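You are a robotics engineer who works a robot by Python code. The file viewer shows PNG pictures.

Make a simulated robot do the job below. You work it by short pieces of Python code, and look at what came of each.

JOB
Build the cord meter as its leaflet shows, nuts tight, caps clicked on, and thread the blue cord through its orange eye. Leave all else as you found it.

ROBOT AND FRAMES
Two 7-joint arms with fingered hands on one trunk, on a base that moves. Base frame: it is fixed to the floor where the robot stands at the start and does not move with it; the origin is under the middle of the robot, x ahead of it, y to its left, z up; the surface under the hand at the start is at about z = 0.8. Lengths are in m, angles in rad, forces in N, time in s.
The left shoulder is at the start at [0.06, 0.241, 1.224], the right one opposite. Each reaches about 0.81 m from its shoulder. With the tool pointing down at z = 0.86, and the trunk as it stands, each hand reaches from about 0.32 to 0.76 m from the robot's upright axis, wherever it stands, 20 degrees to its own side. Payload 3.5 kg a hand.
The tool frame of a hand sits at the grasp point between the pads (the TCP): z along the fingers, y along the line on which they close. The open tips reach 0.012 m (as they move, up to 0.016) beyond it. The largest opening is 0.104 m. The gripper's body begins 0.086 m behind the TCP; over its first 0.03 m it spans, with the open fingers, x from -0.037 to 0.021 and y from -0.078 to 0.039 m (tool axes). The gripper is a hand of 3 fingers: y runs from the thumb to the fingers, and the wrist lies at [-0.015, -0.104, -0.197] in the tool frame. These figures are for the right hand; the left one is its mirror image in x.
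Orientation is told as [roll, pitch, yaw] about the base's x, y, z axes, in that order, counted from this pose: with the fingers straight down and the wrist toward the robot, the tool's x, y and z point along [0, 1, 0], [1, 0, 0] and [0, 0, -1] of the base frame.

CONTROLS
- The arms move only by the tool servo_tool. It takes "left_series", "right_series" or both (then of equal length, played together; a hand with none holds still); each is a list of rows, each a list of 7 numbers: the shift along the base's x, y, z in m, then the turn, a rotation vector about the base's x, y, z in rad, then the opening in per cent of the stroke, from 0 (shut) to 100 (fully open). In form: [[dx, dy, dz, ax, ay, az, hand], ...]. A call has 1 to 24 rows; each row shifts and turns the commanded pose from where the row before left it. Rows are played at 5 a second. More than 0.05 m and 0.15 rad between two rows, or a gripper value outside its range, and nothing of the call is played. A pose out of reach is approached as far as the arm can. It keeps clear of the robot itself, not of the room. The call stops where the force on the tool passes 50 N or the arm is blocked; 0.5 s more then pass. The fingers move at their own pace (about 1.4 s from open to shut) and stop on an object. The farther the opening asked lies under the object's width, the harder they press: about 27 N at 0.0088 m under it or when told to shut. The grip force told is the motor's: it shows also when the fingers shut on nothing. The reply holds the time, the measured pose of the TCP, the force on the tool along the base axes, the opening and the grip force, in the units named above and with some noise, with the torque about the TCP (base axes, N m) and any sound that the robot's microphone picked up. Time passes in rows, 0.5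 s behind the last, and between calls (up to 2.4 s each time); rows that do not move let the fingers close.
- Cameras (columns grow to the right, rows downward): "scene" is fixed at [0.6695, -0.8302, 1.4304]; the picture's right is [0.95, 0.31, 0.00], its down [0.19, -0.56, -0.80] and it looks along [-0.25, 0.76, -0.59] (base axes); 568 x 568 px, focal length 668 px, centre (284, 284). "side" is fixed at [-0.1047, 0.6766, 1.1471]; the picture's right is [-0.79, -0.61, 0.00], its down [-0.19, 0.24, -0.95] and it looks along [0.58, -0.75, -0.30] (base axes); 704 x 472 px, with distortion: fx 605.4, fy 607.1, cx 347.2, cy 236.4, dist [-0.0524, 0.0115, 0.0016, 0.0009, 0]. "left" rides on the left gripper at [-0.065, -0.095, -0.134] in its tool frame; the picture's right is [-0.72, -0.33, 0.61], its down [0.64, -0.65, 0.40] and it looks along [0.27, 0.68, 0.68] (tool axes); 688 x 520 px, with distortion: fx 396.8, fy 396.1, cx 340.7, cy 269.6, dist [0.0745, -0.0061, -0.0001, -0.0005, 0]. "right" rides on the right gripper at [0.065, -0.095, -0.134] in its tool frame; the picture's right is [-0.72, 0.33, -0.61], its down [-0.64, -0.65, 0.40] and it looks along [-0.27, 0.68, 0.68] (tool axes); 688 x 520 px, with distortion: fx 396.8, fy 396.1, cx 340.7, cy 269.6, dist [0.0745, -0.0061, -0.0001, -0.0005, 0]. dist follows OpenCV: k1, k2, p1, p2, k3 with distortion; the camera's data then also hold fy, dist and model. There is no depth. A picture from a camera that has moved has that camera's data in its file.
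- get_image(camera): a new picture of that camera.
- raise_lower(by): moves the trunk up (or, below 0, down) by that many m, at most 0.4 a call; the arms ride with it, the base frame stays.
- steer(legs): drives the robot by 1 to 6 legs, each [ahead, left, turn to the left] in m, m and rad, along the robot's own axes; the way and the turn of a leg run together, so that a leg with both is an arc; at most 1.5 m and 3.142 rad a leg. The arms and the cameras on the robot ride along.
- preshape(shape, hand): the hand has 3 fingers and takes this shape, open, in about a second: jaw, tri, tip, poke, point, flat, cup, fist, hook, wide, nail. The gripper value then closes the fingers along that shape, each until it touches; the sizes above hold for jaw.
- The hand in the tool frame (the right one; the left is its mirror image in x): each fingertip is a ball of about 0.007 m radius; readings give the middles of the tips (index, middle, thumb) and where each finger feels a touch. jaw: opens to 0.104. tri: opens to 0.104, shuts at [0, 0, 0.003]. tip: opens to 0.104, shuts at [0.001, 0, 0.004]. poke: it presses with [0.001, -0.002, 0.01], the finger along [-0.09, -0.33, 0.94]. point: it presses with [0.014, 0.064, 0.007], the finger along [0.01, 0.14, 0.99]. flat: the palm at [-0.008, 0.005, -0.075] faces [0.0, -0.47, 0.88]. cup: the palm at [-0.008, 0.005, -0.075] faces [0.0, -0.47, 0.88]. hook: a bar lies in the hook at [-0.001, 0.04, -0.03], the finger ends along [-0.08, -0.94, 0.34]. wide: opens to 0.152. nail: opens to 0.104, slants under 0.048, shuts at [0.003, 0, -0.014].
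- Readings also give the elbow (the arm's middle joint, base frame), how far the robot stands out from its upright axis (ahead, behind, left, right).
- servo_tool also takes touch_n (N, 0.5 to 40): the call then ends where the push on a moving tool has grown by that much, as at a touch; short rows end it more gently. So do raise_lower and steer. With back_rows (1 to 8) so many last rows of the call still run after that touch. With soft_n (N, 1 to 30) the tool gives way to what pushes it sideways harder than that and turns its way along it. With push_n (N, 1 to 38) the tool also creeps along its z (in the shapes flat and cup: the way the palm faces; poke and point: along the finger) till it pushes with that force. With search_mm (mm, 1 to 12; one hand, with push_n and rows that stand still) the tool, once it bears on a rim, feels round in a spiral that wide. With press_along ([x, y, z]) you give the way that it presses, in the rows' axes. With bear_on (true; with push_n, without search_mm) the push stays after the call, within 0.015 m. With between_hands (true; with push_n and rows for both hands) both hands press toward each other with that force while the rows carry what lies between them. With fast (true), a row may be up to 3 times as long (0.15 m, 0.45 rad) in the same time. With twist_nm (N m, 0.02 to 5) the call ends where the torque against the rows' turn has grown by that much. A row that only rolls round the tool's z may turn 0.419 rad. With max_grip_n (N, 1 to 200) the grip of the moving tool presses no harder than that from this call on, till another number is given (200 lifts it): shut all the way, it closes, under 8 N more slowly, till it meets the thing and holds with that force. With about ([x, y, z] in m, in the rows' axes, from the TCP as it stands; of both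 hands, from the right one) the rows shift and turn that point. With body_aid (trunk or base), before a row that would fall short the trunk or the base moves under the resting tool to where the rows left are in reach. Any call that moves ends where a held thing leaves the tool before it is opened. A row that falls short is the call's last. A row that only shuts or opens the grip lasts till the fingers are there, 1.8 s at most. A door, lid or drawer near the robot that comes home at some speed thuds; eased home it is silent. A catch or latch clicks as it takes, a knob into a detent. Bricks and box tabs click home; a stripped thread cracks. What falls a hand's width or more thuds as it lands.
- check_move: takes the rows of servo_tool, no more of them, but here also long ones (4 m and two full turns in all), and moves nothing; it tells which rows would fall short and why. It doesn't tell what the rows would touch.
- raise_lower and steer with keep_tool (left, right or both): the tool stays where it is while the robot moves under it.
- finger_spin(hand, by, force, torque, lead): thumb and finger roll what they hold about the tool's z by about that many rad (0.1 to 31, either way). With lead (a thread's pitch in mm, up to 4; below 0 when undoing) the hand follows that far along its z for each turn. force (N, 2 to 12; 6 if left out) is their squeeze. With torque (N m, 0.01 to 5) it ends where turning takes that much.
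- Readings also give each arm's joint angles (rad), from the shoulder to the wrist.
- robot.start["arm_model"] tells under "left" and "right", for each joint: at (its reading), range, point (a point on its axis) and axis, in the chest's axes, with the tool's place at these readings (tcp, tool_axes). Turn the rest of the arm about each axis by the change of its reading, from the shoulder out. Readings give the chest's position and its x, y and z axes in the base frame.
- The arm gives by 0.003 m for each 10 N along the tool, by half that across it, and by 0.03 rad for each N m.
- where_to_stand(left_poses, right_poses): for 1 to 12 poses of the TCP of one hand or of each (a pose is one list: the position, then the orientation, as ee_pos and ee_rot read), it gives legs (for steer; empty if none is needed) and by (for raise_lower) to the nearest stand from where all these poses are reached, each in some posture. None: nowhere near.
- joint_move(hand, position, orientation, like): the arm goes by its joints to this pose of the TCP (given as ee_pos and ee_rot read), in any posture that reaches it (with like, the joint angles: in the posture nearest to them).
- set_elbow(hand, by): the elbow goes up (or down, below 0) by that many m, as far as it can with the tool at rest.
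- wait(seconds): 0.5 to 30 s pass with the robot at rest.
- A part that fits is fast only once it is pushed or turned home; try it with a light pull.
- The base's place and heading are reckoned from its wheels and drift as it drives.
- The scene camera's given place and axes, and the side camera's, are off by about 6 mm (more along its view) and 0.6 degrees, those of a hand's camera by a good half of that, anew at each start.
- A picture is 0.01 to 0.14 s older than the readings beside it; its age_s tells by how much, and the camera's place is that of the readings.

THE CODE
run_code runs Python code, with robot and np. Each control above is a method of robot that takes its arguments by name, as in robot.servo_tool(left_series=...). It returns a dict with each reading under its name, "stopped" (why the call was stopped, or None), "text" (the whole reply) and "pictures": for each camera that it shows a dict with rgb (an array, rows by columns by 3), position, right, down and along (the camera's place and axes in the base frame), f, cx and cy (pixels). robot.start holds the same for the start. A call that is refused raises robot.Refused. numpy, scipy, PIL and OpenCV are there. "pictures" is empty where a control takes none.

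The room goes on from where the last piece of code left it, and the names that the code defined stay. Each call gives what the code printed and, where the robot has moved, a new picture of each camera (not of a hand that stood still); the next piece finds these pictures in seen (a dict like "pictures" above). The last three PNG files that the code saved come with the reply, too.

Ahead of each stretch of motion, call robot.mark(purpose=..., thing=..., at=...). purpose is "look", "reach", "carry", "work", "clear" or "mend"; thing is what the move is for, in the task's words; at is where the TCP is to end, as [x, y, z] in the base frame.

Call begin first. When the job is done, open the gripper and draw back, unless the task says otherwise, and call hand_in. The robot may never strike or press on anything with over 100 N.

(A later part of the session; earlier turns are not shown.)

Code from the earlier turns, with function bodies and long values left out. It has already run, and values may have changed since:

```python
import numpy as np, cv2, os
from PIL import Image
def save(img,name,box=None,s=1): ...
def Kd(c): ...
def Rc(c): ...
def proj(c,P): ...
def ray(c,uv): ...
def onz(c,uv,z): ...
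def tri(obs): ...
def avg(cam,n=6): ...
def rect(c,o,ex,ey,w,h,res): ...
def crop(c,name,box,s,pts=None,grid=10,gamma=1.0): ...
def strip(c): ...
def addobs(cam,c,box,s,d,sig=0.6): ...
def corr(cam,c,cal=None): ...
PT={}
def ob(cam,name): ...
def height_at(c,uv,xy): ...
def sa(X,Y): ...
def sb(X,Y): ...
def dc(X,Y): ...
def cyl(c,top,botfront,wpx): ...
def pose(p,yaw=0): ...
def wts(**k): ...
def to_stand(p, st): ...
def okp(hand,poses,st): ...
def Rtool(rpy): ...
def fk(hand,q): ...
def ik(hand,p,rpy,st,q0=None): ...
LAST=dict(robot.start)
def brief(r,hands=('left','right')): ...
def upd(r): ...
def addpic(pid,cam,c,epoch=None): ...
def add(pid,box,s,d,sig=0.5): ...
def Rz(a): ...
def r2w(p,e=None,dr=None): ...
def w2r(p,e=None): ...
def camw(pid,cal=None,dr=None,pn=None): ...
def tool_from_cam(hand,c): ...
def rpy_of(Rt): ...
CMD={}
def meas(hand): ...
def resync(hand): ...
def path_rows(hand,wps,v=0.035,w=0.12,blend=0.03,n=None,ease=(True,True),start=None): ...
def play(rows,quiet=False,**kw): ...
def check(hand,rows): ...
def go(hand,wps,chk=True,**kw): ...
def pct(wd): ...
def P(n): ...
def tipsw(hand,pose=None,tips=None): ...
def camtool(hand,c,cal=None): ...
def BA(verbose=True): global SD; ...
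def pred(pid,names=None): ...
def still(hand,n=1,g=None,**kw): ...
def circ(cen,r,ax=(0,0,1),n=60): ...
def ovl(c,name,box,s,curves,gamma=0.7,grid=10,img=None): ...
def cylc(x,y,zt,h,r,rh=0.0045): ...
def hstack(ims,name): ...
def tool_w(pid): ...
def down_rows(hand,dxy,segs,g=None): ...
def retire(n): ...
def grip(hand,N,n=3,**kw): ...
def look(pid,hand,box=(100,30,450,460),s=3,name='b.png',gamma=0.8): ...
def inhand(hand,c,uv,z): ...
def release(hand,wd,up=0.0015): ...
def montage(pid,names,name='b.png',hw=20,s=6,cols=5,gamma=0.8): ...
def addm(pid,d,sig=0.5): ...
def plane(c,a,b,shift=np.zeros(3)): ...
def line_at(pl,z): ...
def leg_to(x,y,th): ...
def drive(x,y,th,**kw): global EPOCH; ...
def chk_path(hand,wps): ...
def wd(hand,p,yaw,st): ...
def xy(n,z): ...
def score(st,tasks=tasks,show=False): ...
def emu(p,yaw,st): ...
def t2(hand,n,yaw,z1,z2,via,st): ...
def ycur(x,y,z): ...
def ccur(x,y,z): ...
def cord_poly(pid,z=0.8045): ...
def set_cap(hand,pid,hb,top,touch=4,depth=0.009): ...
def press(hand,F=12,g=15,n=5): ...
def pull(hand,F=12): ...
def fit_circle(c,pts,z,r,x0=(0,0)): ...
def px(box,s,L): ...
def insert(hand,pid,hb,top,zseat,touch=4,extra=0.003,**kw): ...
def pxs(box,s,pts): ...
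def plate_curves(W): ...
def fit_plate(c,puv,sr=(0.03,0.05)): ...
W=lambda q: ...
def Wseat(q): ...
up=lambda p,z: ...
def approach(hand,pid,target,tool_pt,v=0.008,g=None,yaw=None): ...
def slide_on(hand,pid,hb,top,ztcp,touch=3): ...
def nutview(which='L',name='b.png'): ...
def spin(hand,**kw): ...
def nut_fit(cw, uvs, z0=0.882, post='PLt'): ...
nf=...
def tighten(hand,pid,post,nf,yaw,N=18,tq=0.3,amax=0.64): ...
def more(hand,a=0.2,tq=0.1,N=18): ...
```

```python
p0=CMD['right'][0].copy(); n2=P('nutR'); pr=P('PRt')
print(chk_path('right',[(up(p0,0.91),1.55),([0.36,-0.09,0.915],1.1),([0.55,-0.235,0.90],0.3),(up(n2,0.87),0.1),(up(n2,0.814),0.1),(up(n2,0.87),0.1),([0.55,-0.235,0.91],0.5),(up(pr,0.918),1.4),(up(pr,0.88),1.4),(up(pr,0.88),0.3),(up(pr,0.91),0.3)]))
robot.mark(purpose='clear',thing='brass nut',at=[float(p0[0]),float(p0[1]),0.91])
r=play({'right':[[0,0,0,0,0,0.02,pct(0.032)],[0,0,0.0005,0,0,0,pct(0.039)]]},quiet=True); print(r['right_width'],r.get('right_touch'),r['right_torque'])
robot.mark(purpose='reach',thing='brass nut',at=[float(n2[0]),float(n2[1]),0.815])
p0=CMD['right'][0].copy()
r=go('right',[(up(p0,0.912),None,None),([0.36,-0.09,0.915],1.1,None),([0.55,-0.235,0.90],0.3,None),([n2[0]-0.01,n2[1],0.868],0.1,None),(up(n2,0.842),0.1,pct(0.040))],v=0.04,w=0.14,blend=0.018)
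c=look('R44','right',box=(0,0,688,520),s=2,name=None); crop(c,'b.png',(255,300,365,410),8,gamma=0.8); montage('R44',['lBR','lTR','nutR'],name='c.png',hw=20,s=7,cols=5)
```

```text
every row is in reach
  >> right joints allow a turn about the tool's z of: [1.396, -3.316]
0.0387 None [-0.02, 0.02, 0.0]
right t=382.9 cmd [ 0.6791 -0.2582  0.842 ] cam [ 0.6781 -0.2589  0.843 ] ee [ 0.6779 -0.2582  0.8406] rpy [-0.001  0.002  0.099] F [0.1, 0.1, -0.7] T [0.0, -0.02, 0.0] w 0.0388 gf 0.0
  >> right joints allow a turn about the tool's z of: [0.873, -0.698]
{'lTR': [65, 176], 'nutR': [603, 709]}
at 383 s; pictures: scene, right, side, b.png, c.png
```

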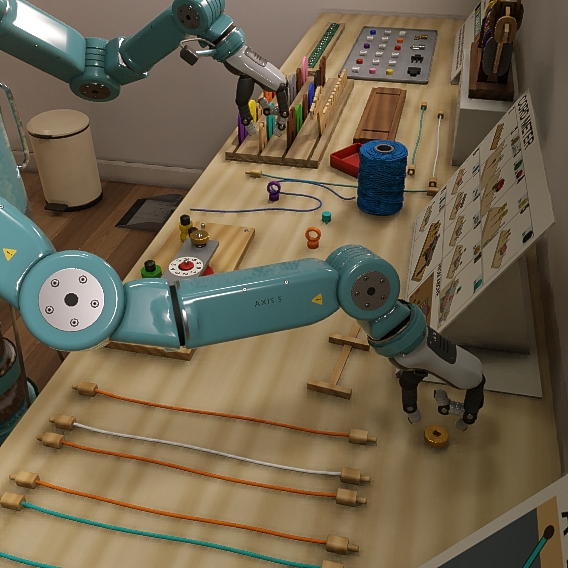

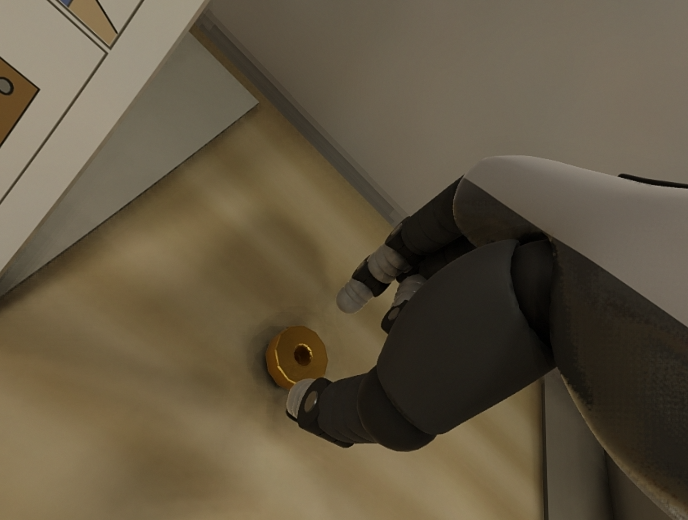

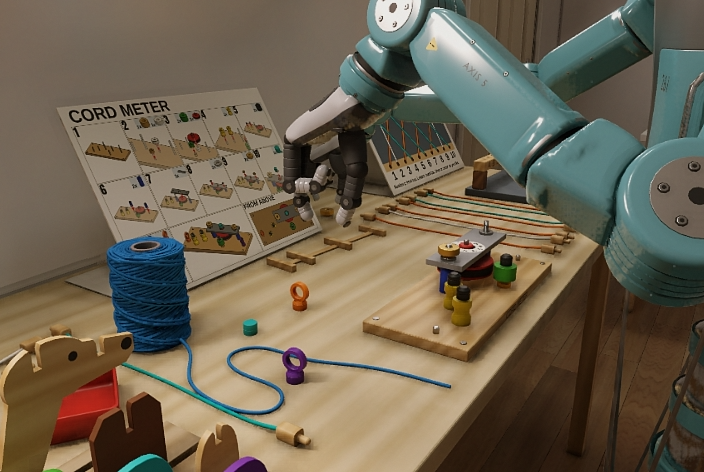

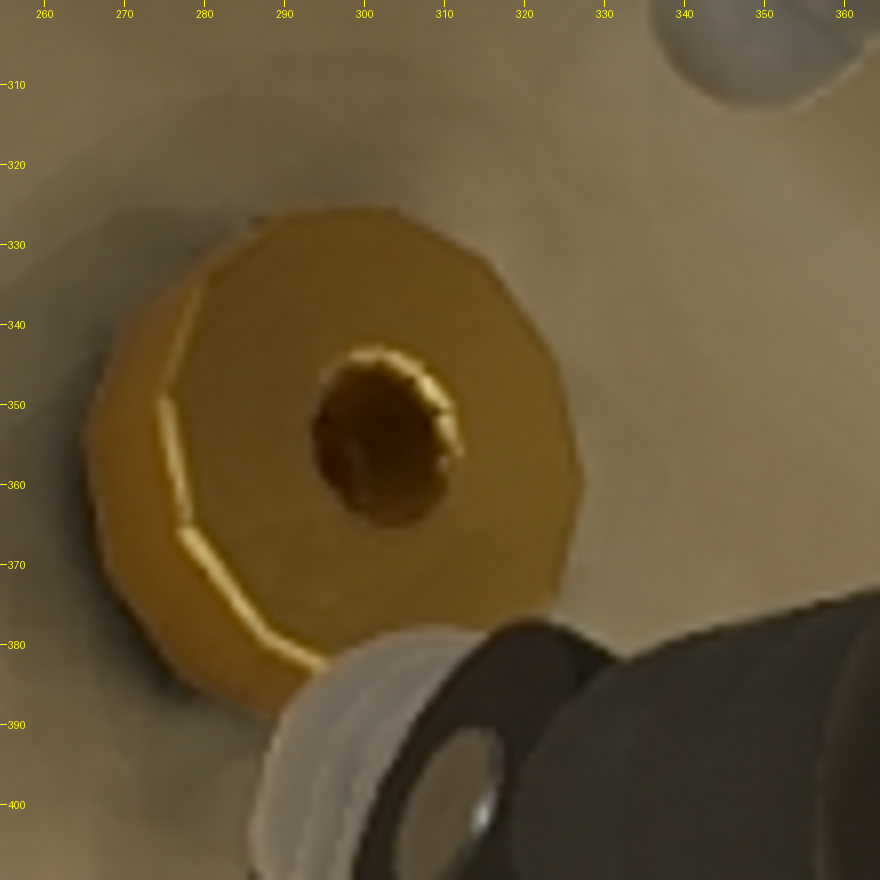

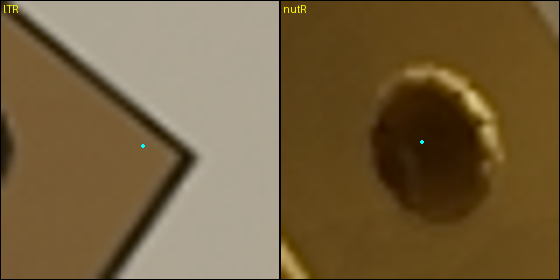

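```python
addm('R44',{'lTR':(191,157)},sig=1.5); add('R44',(255,300),8,{'nutR':(387,436)}); BA()
pw,Rw=tool_w('R44'); cw=camw('R44'); print(PT['nutR'],(PT['nutR']-pw)@Rw)
V=onz(cw,pxs((255,300),8,[(285,208),(394,208),(489,259),(555,358),(584,484),(165,398),(186,535),(266,638)]),PT['nutR'][2]-0.0003)
q=V-PT['nutR']; print(np.linalg.norm(q[:,:2],axis=1)); a0=np.angle(np.mean(np.exp(12j*np.arctan2(q[:,1],q[:,0]))))/12; fl=a0+np.pi/12
yaw=fl+np.round((0.1-fl)/(np.pi/6))*np.pi/6; print('yaw',yaw)
r=approach('right','R44',PT['nutR'],[0.0004,-0.0003,-0.0002],g=pct(0.040),yaw=float(yaw),v=0.009)
if r is not None:
    r=grip('right',10,n=3)
    c=avg('right',3); crop(c,'a.png',(270,280,390,410),7,gamma=0.8)
```

```text
left [-0.0017 -0.0012  0.0019  0.0047 -0.0045  0.0006] +- [0.0004 0.0004 0.0006 0.001  0.0011 0.001 ]
right [-0.0031  0.0036  0.0053  0.0039 -0.0009  0.004 ] +- [0.0003 0.0003 0.0005 0.0008 0.0008 0.0008]
drift [-0.0008 -0.0019 -0.0004] +- [0.0008 0.001  0.0011] rms 0.55 []
[ 0.6783 -0.2607  0.8153] [-0.0003  0.0015  0.0274]
[0.0147 0.0144 0.0146 0.0144 0.0147 0.0147 0.015  0.0147]
yaw 0.2951185332827844
move [ 0.0019 -0.0005 -0.0276]
right t=384.1 cmd [ 0.6809 -0.2588  0.8144] cam [ 0.6812 -0.258   0.814 ] ee [ 0.6806 -0.2592  0.8131] rpy [0.005 0.002 0.292] F [0.2, 0.1, 0.5] T [0.05, 0.01, 0.02] w 0.0388 gf 0.1
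  >> right joints allow a turn about the tool's z of: [0.873, -0.349]
right t=386.0 cmd [ 0.6809 -0.2588  0.8144] cam [ 0.6811 -0.2581  0.8141] ee [ 0.6805 -0.2592  0.8132] rpy [0.005 0.001 0.291] F [-0.8, 0.1, -1.1] T [0.01, -0.01, -0.03] w 0.0236 gf 9.9
  >> right joints allow a turn about the tool's z of: [0.873, -0.349]
[[0.0008, 0.0161, 0.0047], [-0.0087, -0.0035, -0.0549], [0.0002, -0.0198, 0.0033]] [[0.0003, 0.0124, 0.0036], None, [0.0012, -0.0146, 0.0033]]
at 386 s; pictures: scene, right, side, a.png
```

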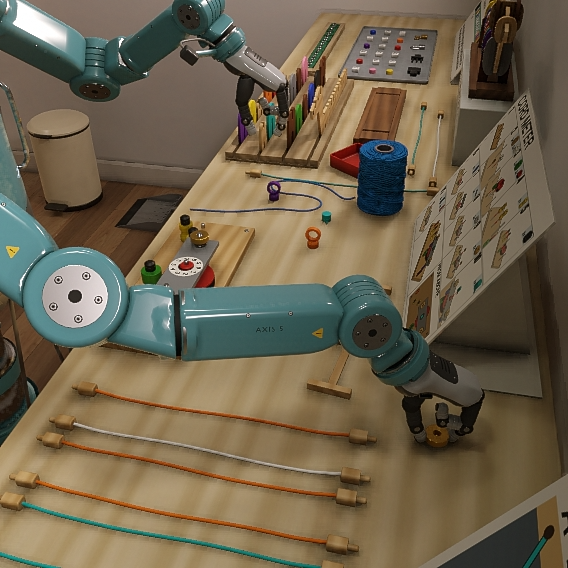

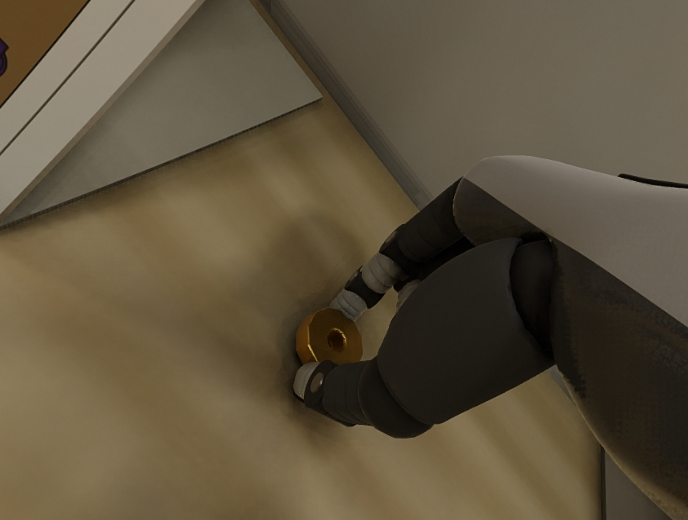

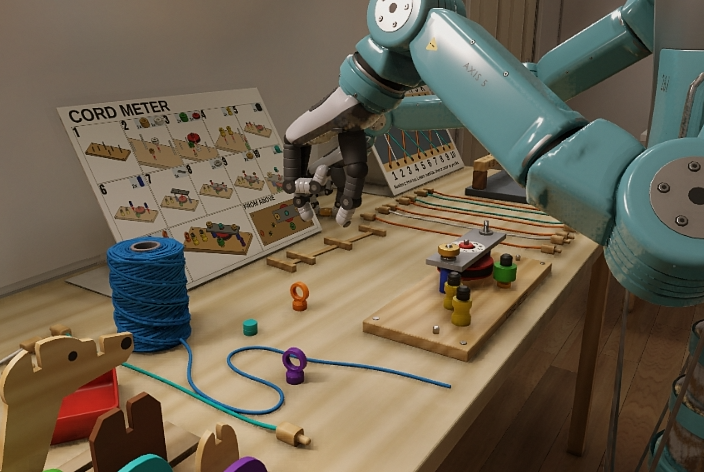

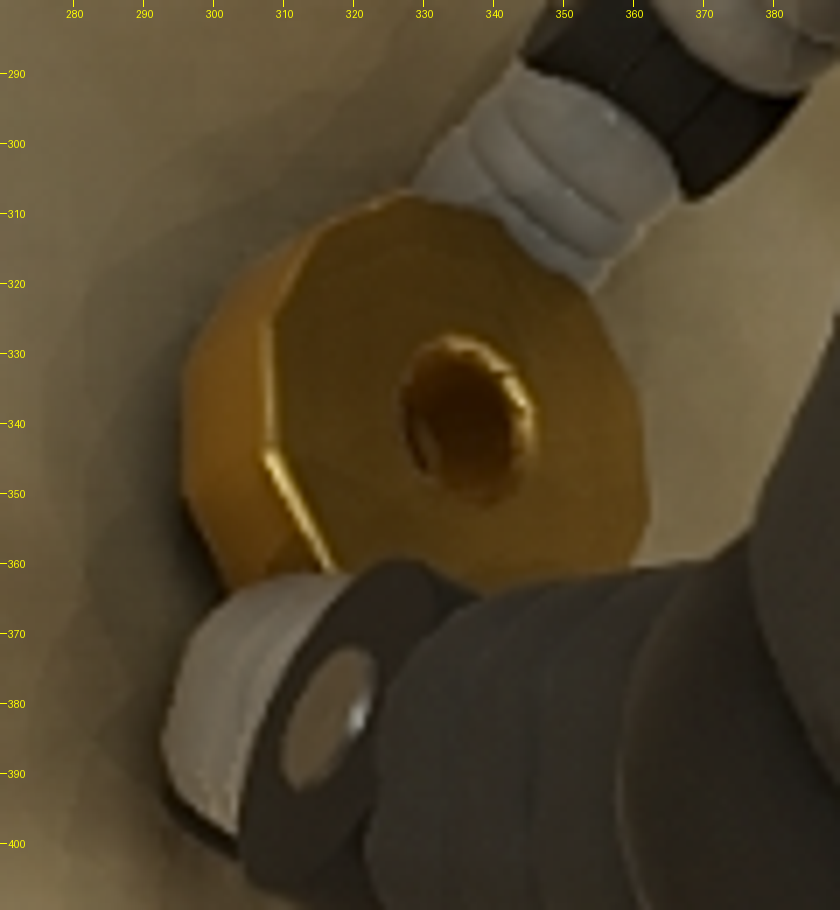

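```python
retire('nutR'); pr=P('PRt')
robot.mark(purpose='carry',thing='brass nut',at=[float(pr[0]),float(pr[1]),0.886])
p0=CMD['right'][0].copy()
r=go('right',[(p0+[0,0,0.018],None,None)],v=0.008,ease=(True,False)); print(r['right_fingertips'],r.get('right_touch'))
if r.get('right_touch') and r['right_width']>0.02:
    r=go('right',[(p0+[-0.015,0,0.055],None,None),([0.55,-0.24,0.905],0.45,None),([pr[0]+0.06,pr[1]-0.015,0.920],1.3,None),([pr[0],pr[1]+0.0005,0.918],1.45,None),([pr[0],pr[1]+0.0005,0.908],None,None)],v=0.036,ease=(False,True))
    print(r['right_fingertips'],r.get('right_touch'))
c=look('R45','right',box=(0,0,688,520),s=2,name=None); crop(c,'a.png',(270,280,390,410),7,gamma=0.8)
montage('R45',['scNL','scFL','scFR','scNR','SPt','PLt','hub','Gc','teal'],name='b.png',hw=20,s=7,cols=5)
```

```text
right t=387.3 cmd [ 0.6809 -0.2588  0.8324] cam [ 0.6802 -0.2604  0.832 ] ee [ 0.6793 -0.2593  0.8304] rpy [0.004 0.001 0.292] F [-0.5, -0.4, -0.8] T [0.01, 0.0, 0.05] w 0.0231 gf 9.7
  >> right joints allow a turn about the tool's z of: [1.047, -0.524]
[[0.0008, 0.0161, 0.0047], [-0.0089, -0.0031, -0.0578], [0.0002, -0.0198, 0.0033]] [[0.0004, 0.0131, 0.0045], None, [0.0004, -0.0156, 0.0029]]
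right t=390.7 cmd [ 0.2772 -0.163   0.908 ] cam [ 0.2764 -0.1652  0.9095] ee [ 0.2781 -0.1641  0.9067] rpy [-0.002  0.001  1.448] F [-0.8, 0.1, 0.6] T [0.0, 0.0, 0.0] w 0.0232 gf 9.9
  >> right joints allow a turn about the tool's z of: [0.524, -3.84]
[[0.0001, 0.017, 0.0044], [-0.0088, -0.0027, -0.0591], [0.0014, -0.0204, 0.0027]] [[0.0, 0.013, 0.0033], None, [-0.0001, -0.0144, 0.0026]]
{'SOb': [591, 201], 'SOt': [600, 190], 'Y1b': [539, 231], 'Y2b': [571, 323], 'bFL': [737, 300], 'cordend': [524, 62], 'lBL': [1092, 771], 'lTL': [1225, 774], 'scFL': [720, 300], 'Gb': [397, 463], 'Gt': [450, 399], 'PLb': [601, 433], 'PLt': [710, 336], 'PRb': [484, 765], 'PRt': [616, 704], 'SPb': [264, 862], 'SPt': [274, 858], 'Wb': [557, 558], 'Wt': [629, 504], 'Y1t': [587, 165], 'Y2t': [624, 263], 'scFR': [545, 983], 'teal': [885, 338], 'bNL': [511, 108], 'scNL': [525, 135], 'scNR': [63, 834], 'purple': [796, 145], 'orange': [910, 416], 'hub': [657, 483], 'Gc': [461, 386]}
at 391 s; pictures: scene, right, side, a.png, b.png
```

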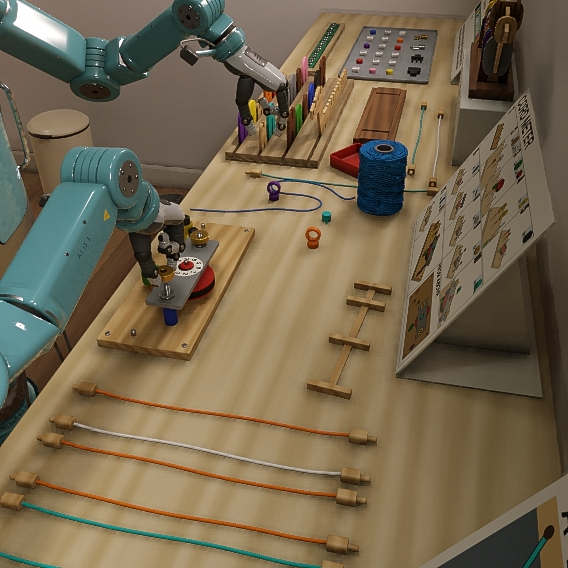

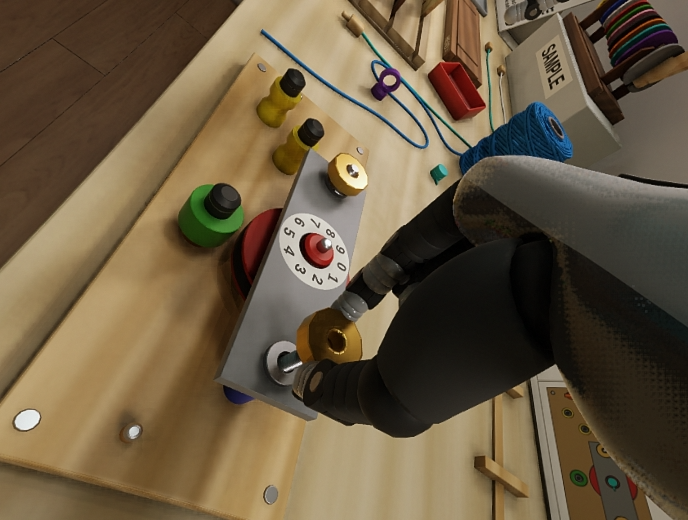

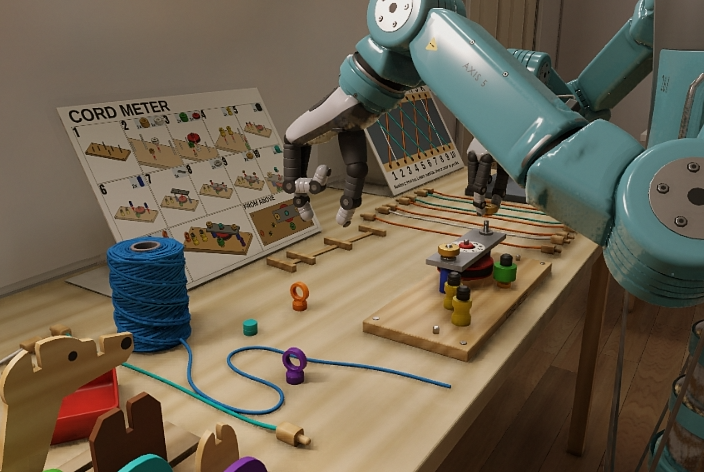

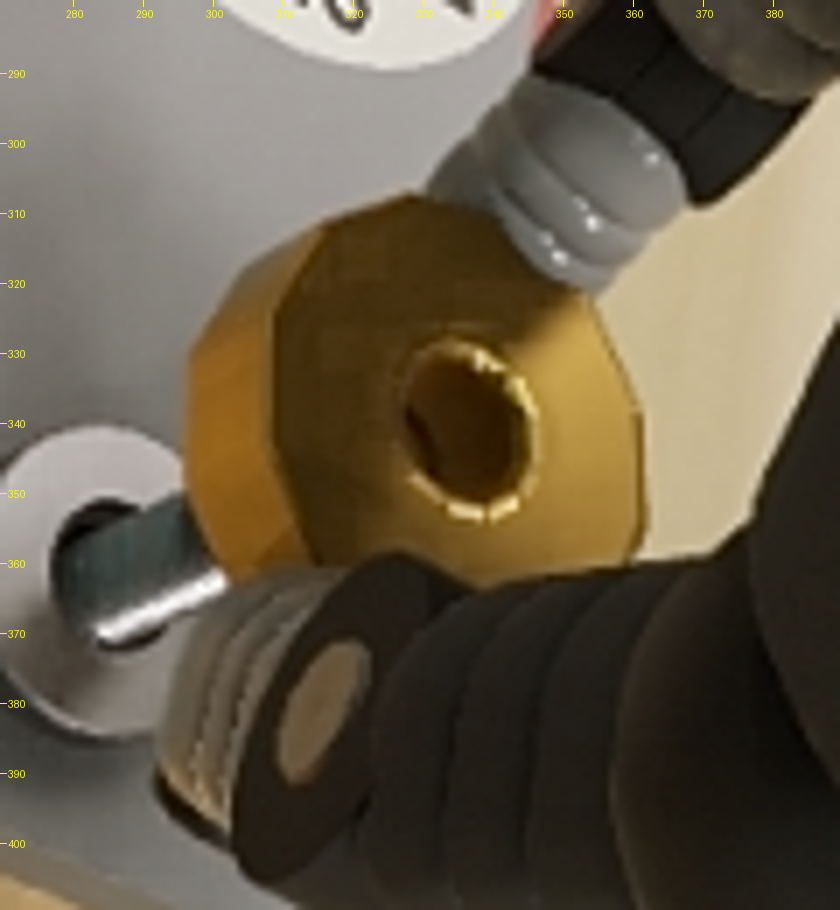

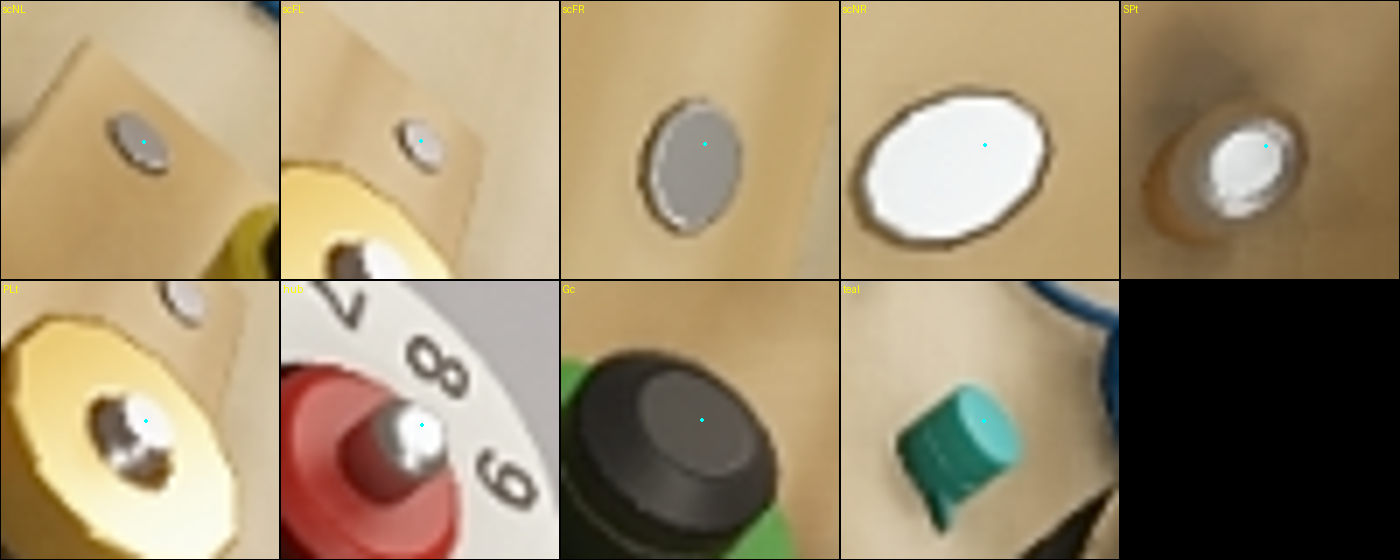

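```python
addm('R45',{'scNL':(141,141),'scFL':(422,143),'scFR':(695,165),'scNR':(955,166),'SPt':(1249,161),'PLt':(147,420),'hub':(419,429),'Gc':(697,423),'teal':(988,425)})
BA()
hb=np.ravel(inhand('right',c,pxs((270,280),7,[(470,429)]),-0.0003)); print(hb)
r,past=set_cap('right','R45',hb+[0,0,0.013],PT['PRt'],touch=3,depth=0.014)
c=nutview('R')
```

```text
left [-0.0017 -0.0012  0.0019  0.0048 -0.0046  0.0006] +- [0.0004 0.0004 0.0006 0.001  0.0011 0.001 ]
right [-0.0031  0.0036  0.0054  0.0039 -0.0008  0.004 ] +- [0.0003 0.0003 0.0005 0.0008 0.0008 0.0008]
drift [-0.0008 -0.0019 -0.0004] +- [0.0008 0.001  0.0011] rms 0.55 []
[-0.     -0.0006 -0.0003]
shift [ 0.0004  0.001  -0.0105]
right t=395.1 cmd [ 0.2776 -0.1619  0.8835] cam [ 0.2765 -0.1621  0.8861] ee [ 0.2769 -0.1628  0.8846] rpy [0.001 0.001 1.45 ] F [0.6, 0.4, 2.0] T [0.0, 0.03, -0.01] w 0.0232 gf 9.7
STOPPED: stopped in row 19 (right hand): the force on the tool changed by as much as was asked; the commanded pose now lies on the row's line, as far along as the tool got
  >> right joints allow a turn about the tool's z of: [1.571, -3.84] | stopped in row 19 (right hand): the force on the tool changed by as much as was asked; the commanded pose now lies on the row's line, as far along as the tool got
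past pin top 0.012259232424920552 [[0.0001, 0.017, 0.0044], [-0.009, -0.0022, -0.0591], [0.0, -0.0199, 0.0033]] [[-0.0007, 0.0126, 0.0032], None, [-0.0002, -0.0151, 0.0026]]
at 395 s; pictures: scene, right, side, b.png
```

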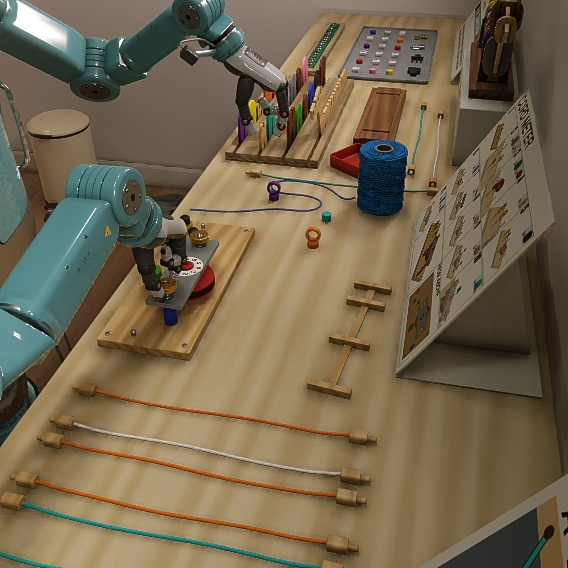

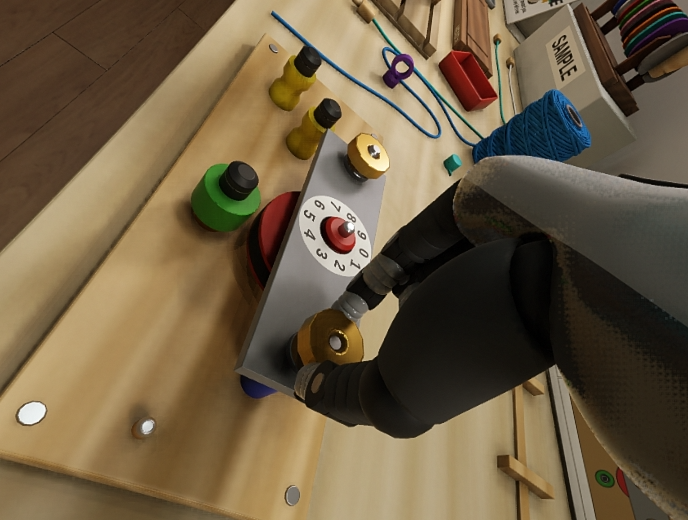

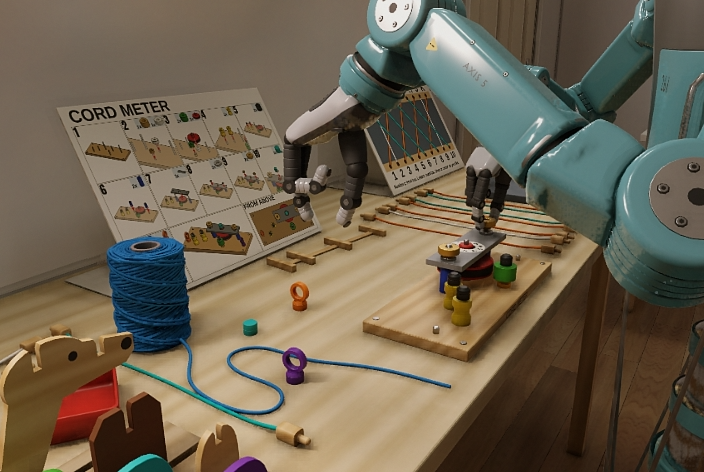

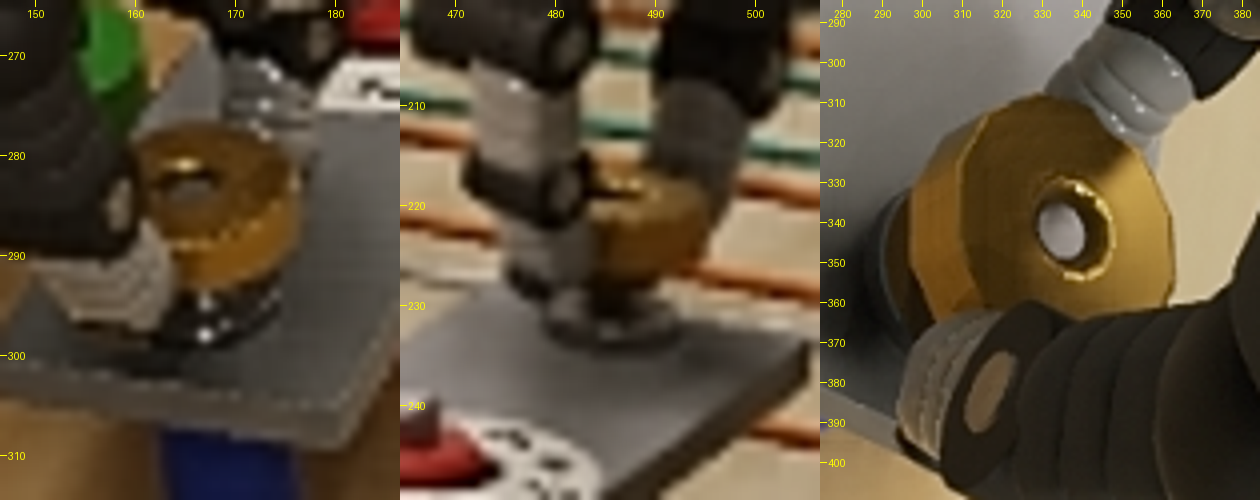

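```python
robot.mark(purpose='work',thing='brass nut',at=[float(pr[0]),float(pr[1]),0.881])
r=spin('right',by=20,force=8,lead=1.25)
c=nutview('R'); addpic('R46','right',c); crop(c,'a.png',(285,290,385,390),9,gamma=0.7)
montage('R46',['scNL','scFR','scNR','SPt','PLt','hub','Gc','teal','PRt'],name='c.png',hw=20,s=7,cols=5)
```

```text
dt 59.3 moved [ 0.0014 -0.0008 -0.004 ] [-0.0033  0.0006  1.4485] stopped None
right_force: [-0.1, -0.1, 0.2] | right_torque: [-0.01, 0.0, -0.01] | right_width: 0.0296 | right_grip_force: 0.1 | right_fingertips: [[0.0076, 0.0203, 0.0042], [-0.0096, -0.0032, -0.0525], [-0.0084, -0.0213, 0.0024]] | fingers rolled: 19.984 | strokes: 30
at 454 s; pictures: scene, right, side, b.png, a.png, c.png
```

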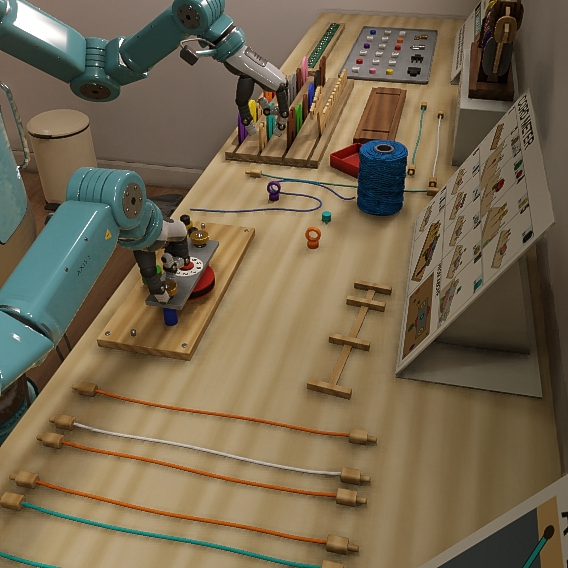

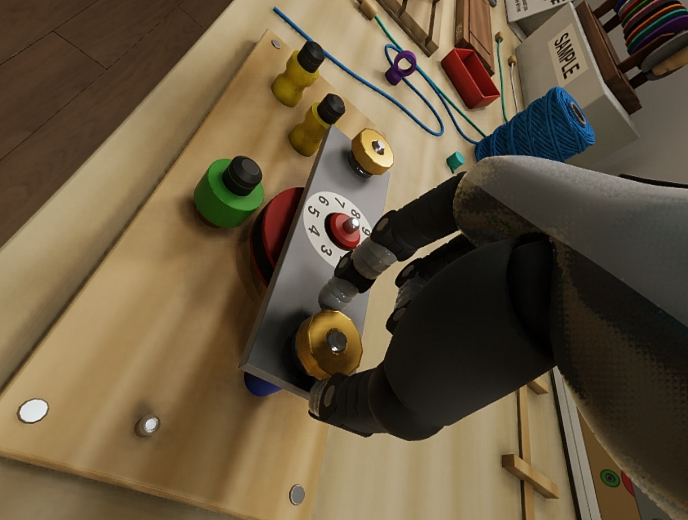

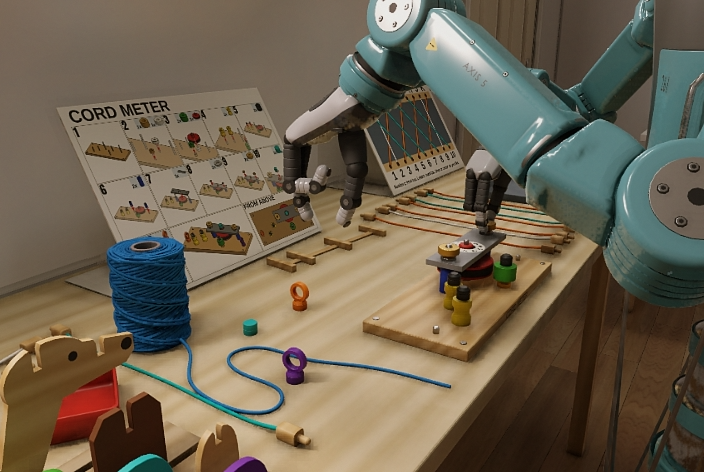

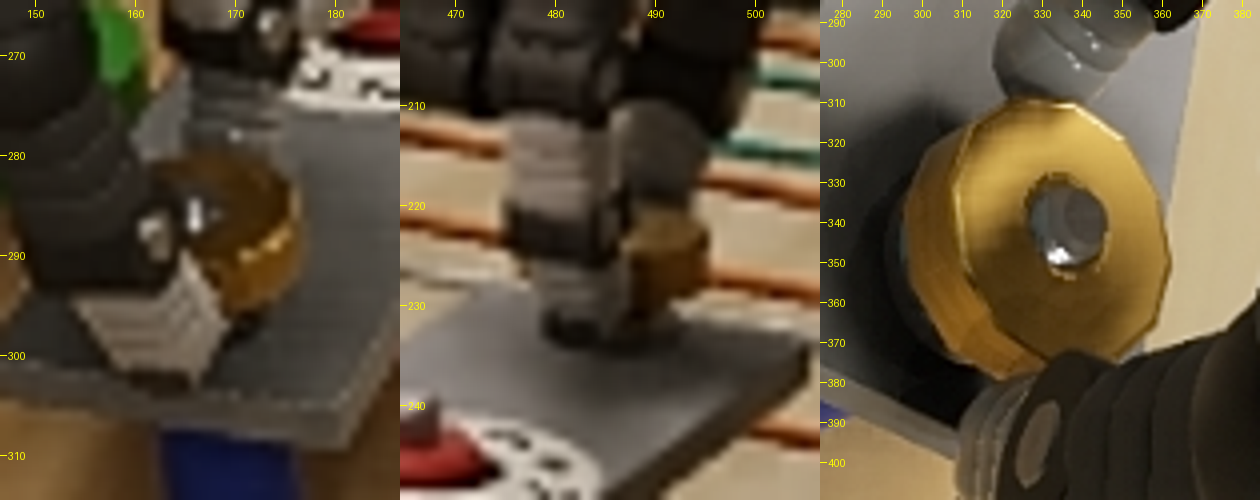

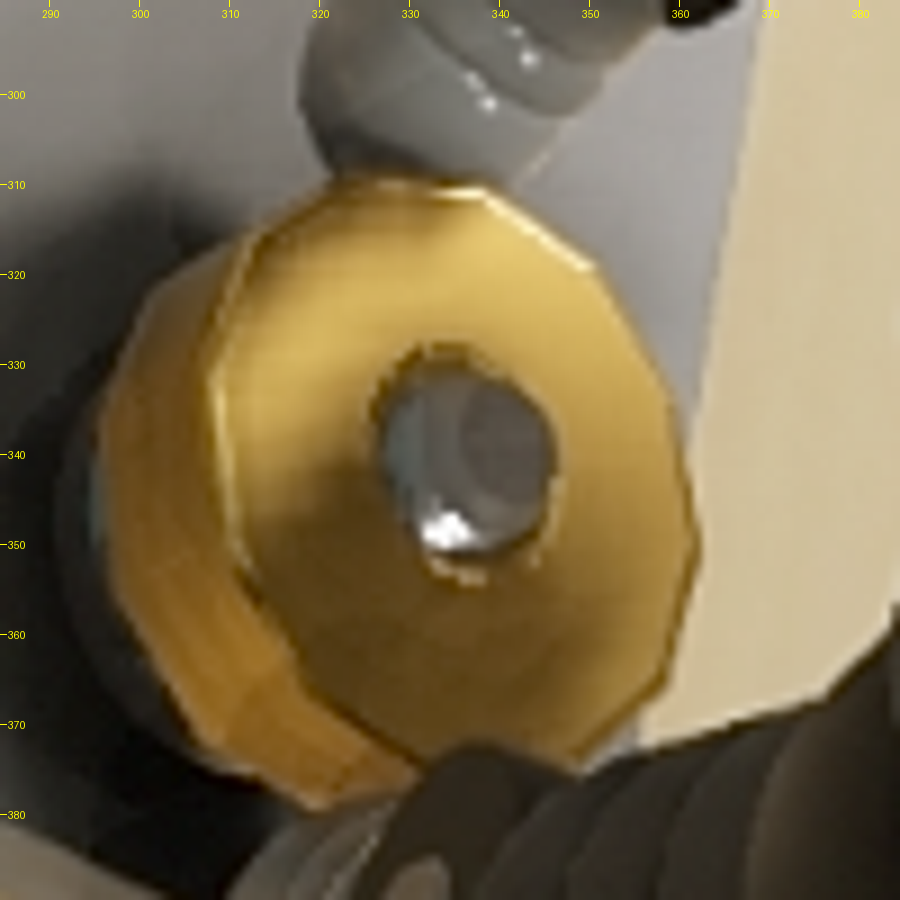

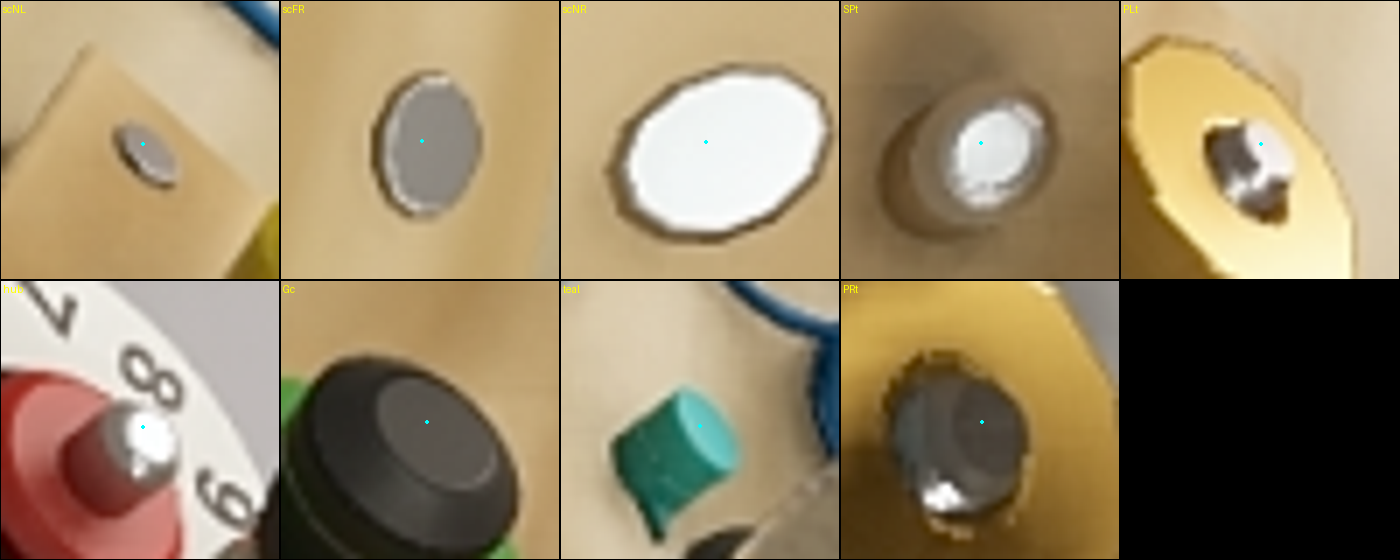

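```python
addm('R46',{'scNL':(147,151),'scFR':(432,144),'scNR':(724,152),'SPt':(996,151),'PLt':(1270,149),'hub':(150,435),'Gc':(436,434),'teal':(705,431),'PRt':(989,431)})
BA(); pw,Rw=tool_w('R46'); cw=camw('R46')
nf=nut_fit(cw,pxs((285,290),9,[(356,174),(484,190),(597,266),(673,398),(702,546),(667,681),(570,765),(305,685),(232,540),(212,380),(250,245)]),post='PRt')
print(pw,rpy_of(Rw),(np.r_[PT['PRt'][:2],nf[0]]-pw)@Rw, PT['PRt'][2]-nf[0], PT['PLt'][2]-0.8822)
```

```text
left [-0.0017 -0.0012  0.0019  0.0049 -0.0046  0.0006] +- [0.0004 0.0004 0.0006 0.001  0.0011 0.001 ]
right [-0.003   0.0036  0.0054  0.0039 -0.0007  0.004 ] +- [0.0003 0.0003 0.0005 0.0008 0.0008 0.0008]
drift [-0.0008 -0.002  -0.0003] +- [0.0008 0.001  0.0011] rms 0.54 []
nut z 0.8820 off [-0.0001  0.0001] vertex angle 14.0 deg r 0.0146 rms 0.70
[ 0.2763 -0.165   0.8823] [-0.003   0.0008  1.4481] [-0.0002 -0.0006  0.0003] 0.0034161856343986052 0.0032484466015991753
at 454 s; pictures: none, as the robot has not moved
```

```python
r=spin('right',by=4,force=10,lead=1.25)
c=nutview('R'); addpic('R47','right',c); crop(c,'a.png',(285,290,385,390),9,gamma=0.7)
montage('R47',['scNL','scFR','scNR','SPt','PLt','hub','Gc','teal','PRt'],name='c.png',hw=20,s=7,cols=5)
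```

```text
dt 39.9 moved [ 0.0027  0.0004 -0.0015] [ 0.0184 -0.0016  0.6239] stopped None
right_force: [0.9, 0.1, -0.9] | right_mean force: [1.48, -2.85, -0.3] | right_torque: [-0.02, 0.0, 0.02] | right_width: 0.0333 | right_grip_force: 0.2 | right_fingertips: [[-0.0001, 0.0238, 0.0041], [-0.0088, -0.0035, -0.0481], [-0.0011, -0.0247, 0.0031]] | fingers rolled: 4.014 | strokes: 6
at 494 s; pictures: scene, right, side, b.png, a.png, c.png
```

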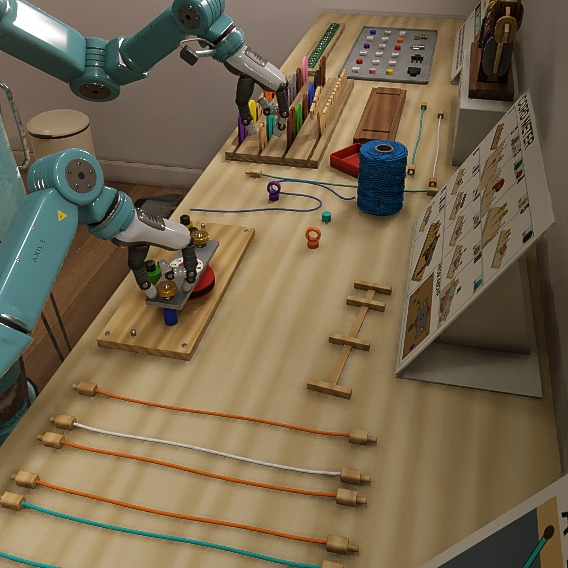

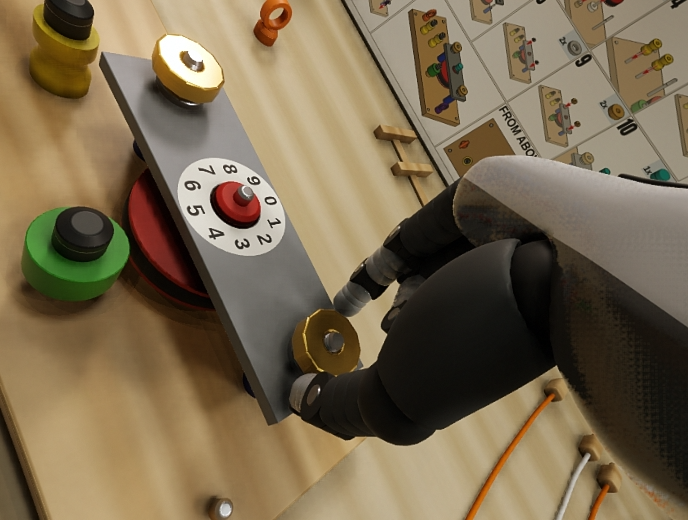

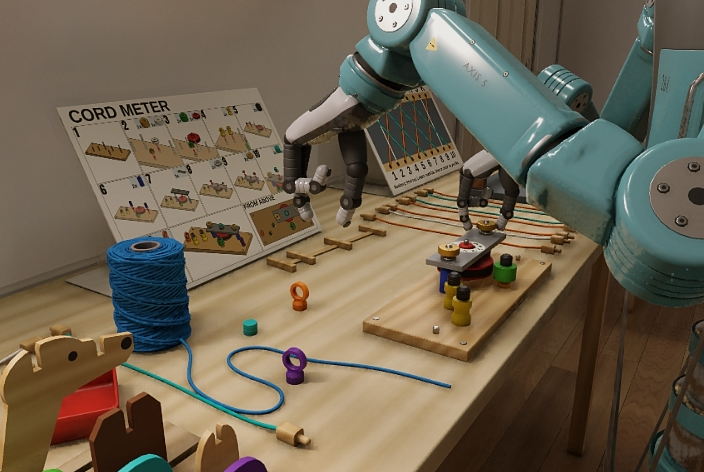

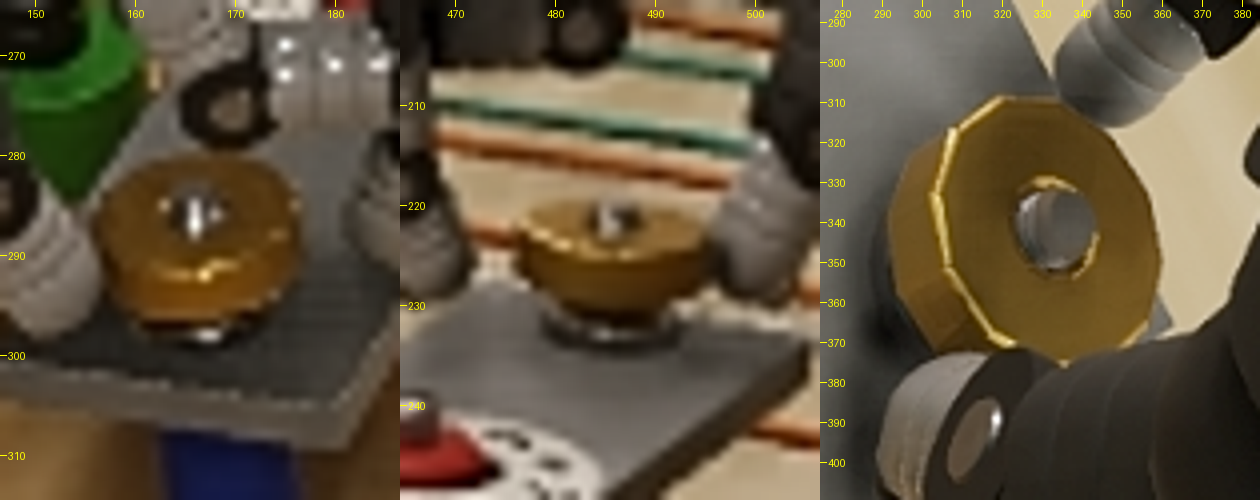

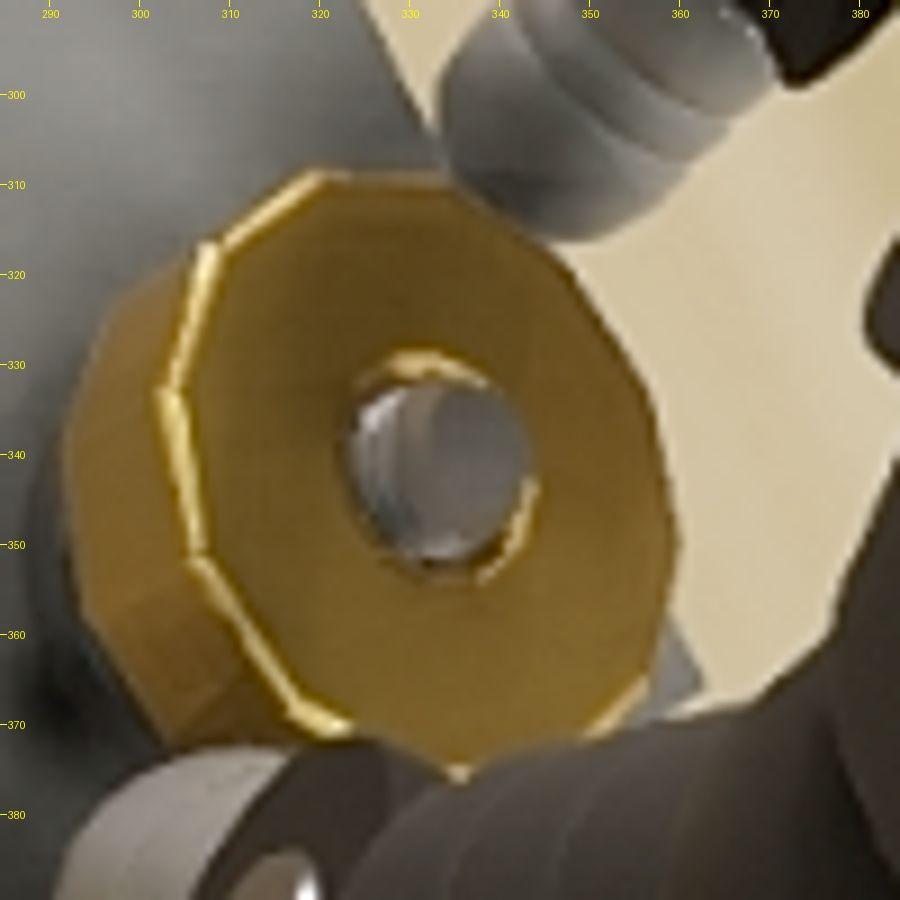

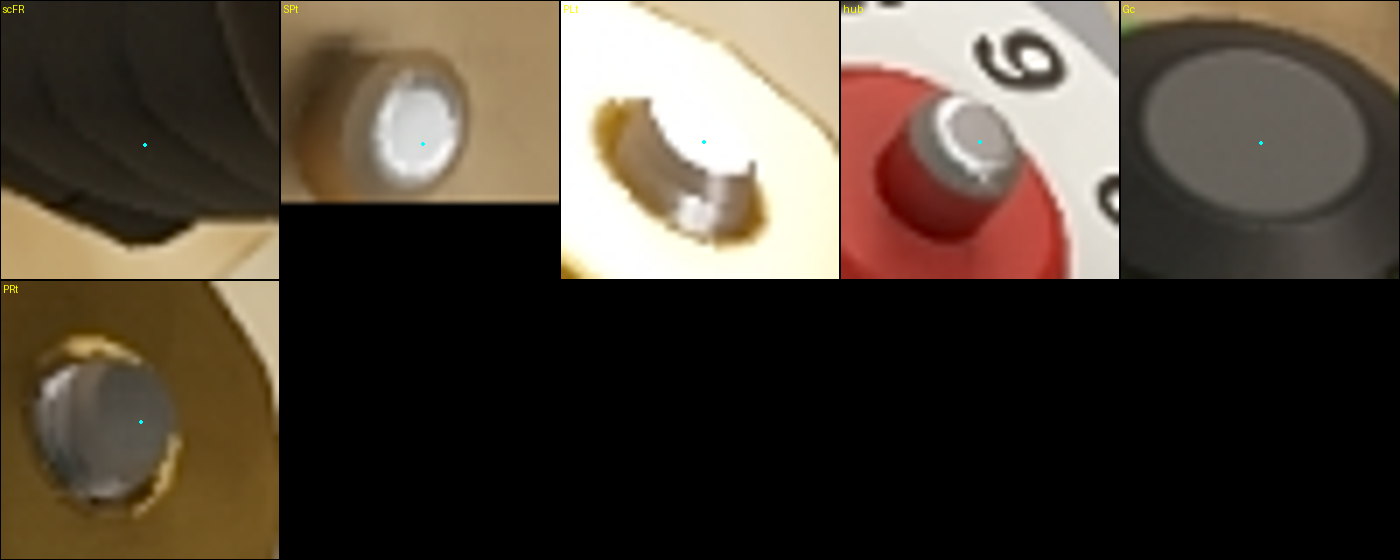

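```python
addm('R47',{'SPt':(418,127),'hub':(976,132),'Gc':(1254,132),'PRt':(136,413)}); addm('R47',{'PLt':(703,132)},sig=1)
BA(); pw,Rw=tool_w('R47'); cw=camw('R47')
nf=nut_fit(cw,pxs((285,290),9,[(316,177),(450,181),(570,268),(652,398),(680,546),(646,686),(459,776),(299,708),(199,560),(169,400),(209,250)]),post='PRt')
print(pw,rpy_of(Rw),(np.r_[PT['PRt'][:2],nf[0]]-pw)@Rw, PT['PRt'][2]-nf[0])
fl=nf[3]+np.pi/12; yaw=fl+np.round((1.05-fl)/(np.pi/6))*np.pi/6; print('yaw',yaw)
p0=CMD['right'][0]; print(chk_path('right',[(p0,yaw),(p0,yaw-0.4),(p0,yaw-0.8),(p0,yaw-1.0)]))
```

```text
left [-0.0017 -0.0013  0.002   0.0049 -0.0046  0.0006] +- [0.0004 0.0004 0.0006 0.001  0.0011 0.001 ]
right [-0.003   0.0036  0.0054  0.0039 -0.0006  0.004 ] +- [0.0003 0.0003 0.0005 0.0008 0.0008 0.0008]
drift [-0.0008 -0.002  -0.0003] +- [0.0008 0.001  0.0011] rms 0.54 []
nut z 0.8822 off [-0.     -0.0002] vertex angle 29.2 deg r 0.0145 rms 1.41
[ 0.2798 -0.1654  0.8808] [ 0.0182 -0.0014  0.6235] [ 0.0018 -0.0028 -0.0014] 0.0031475553337131368
yaw 1.2955104356731824
every row is in reach
at 494 s; pictures: scene, side
```

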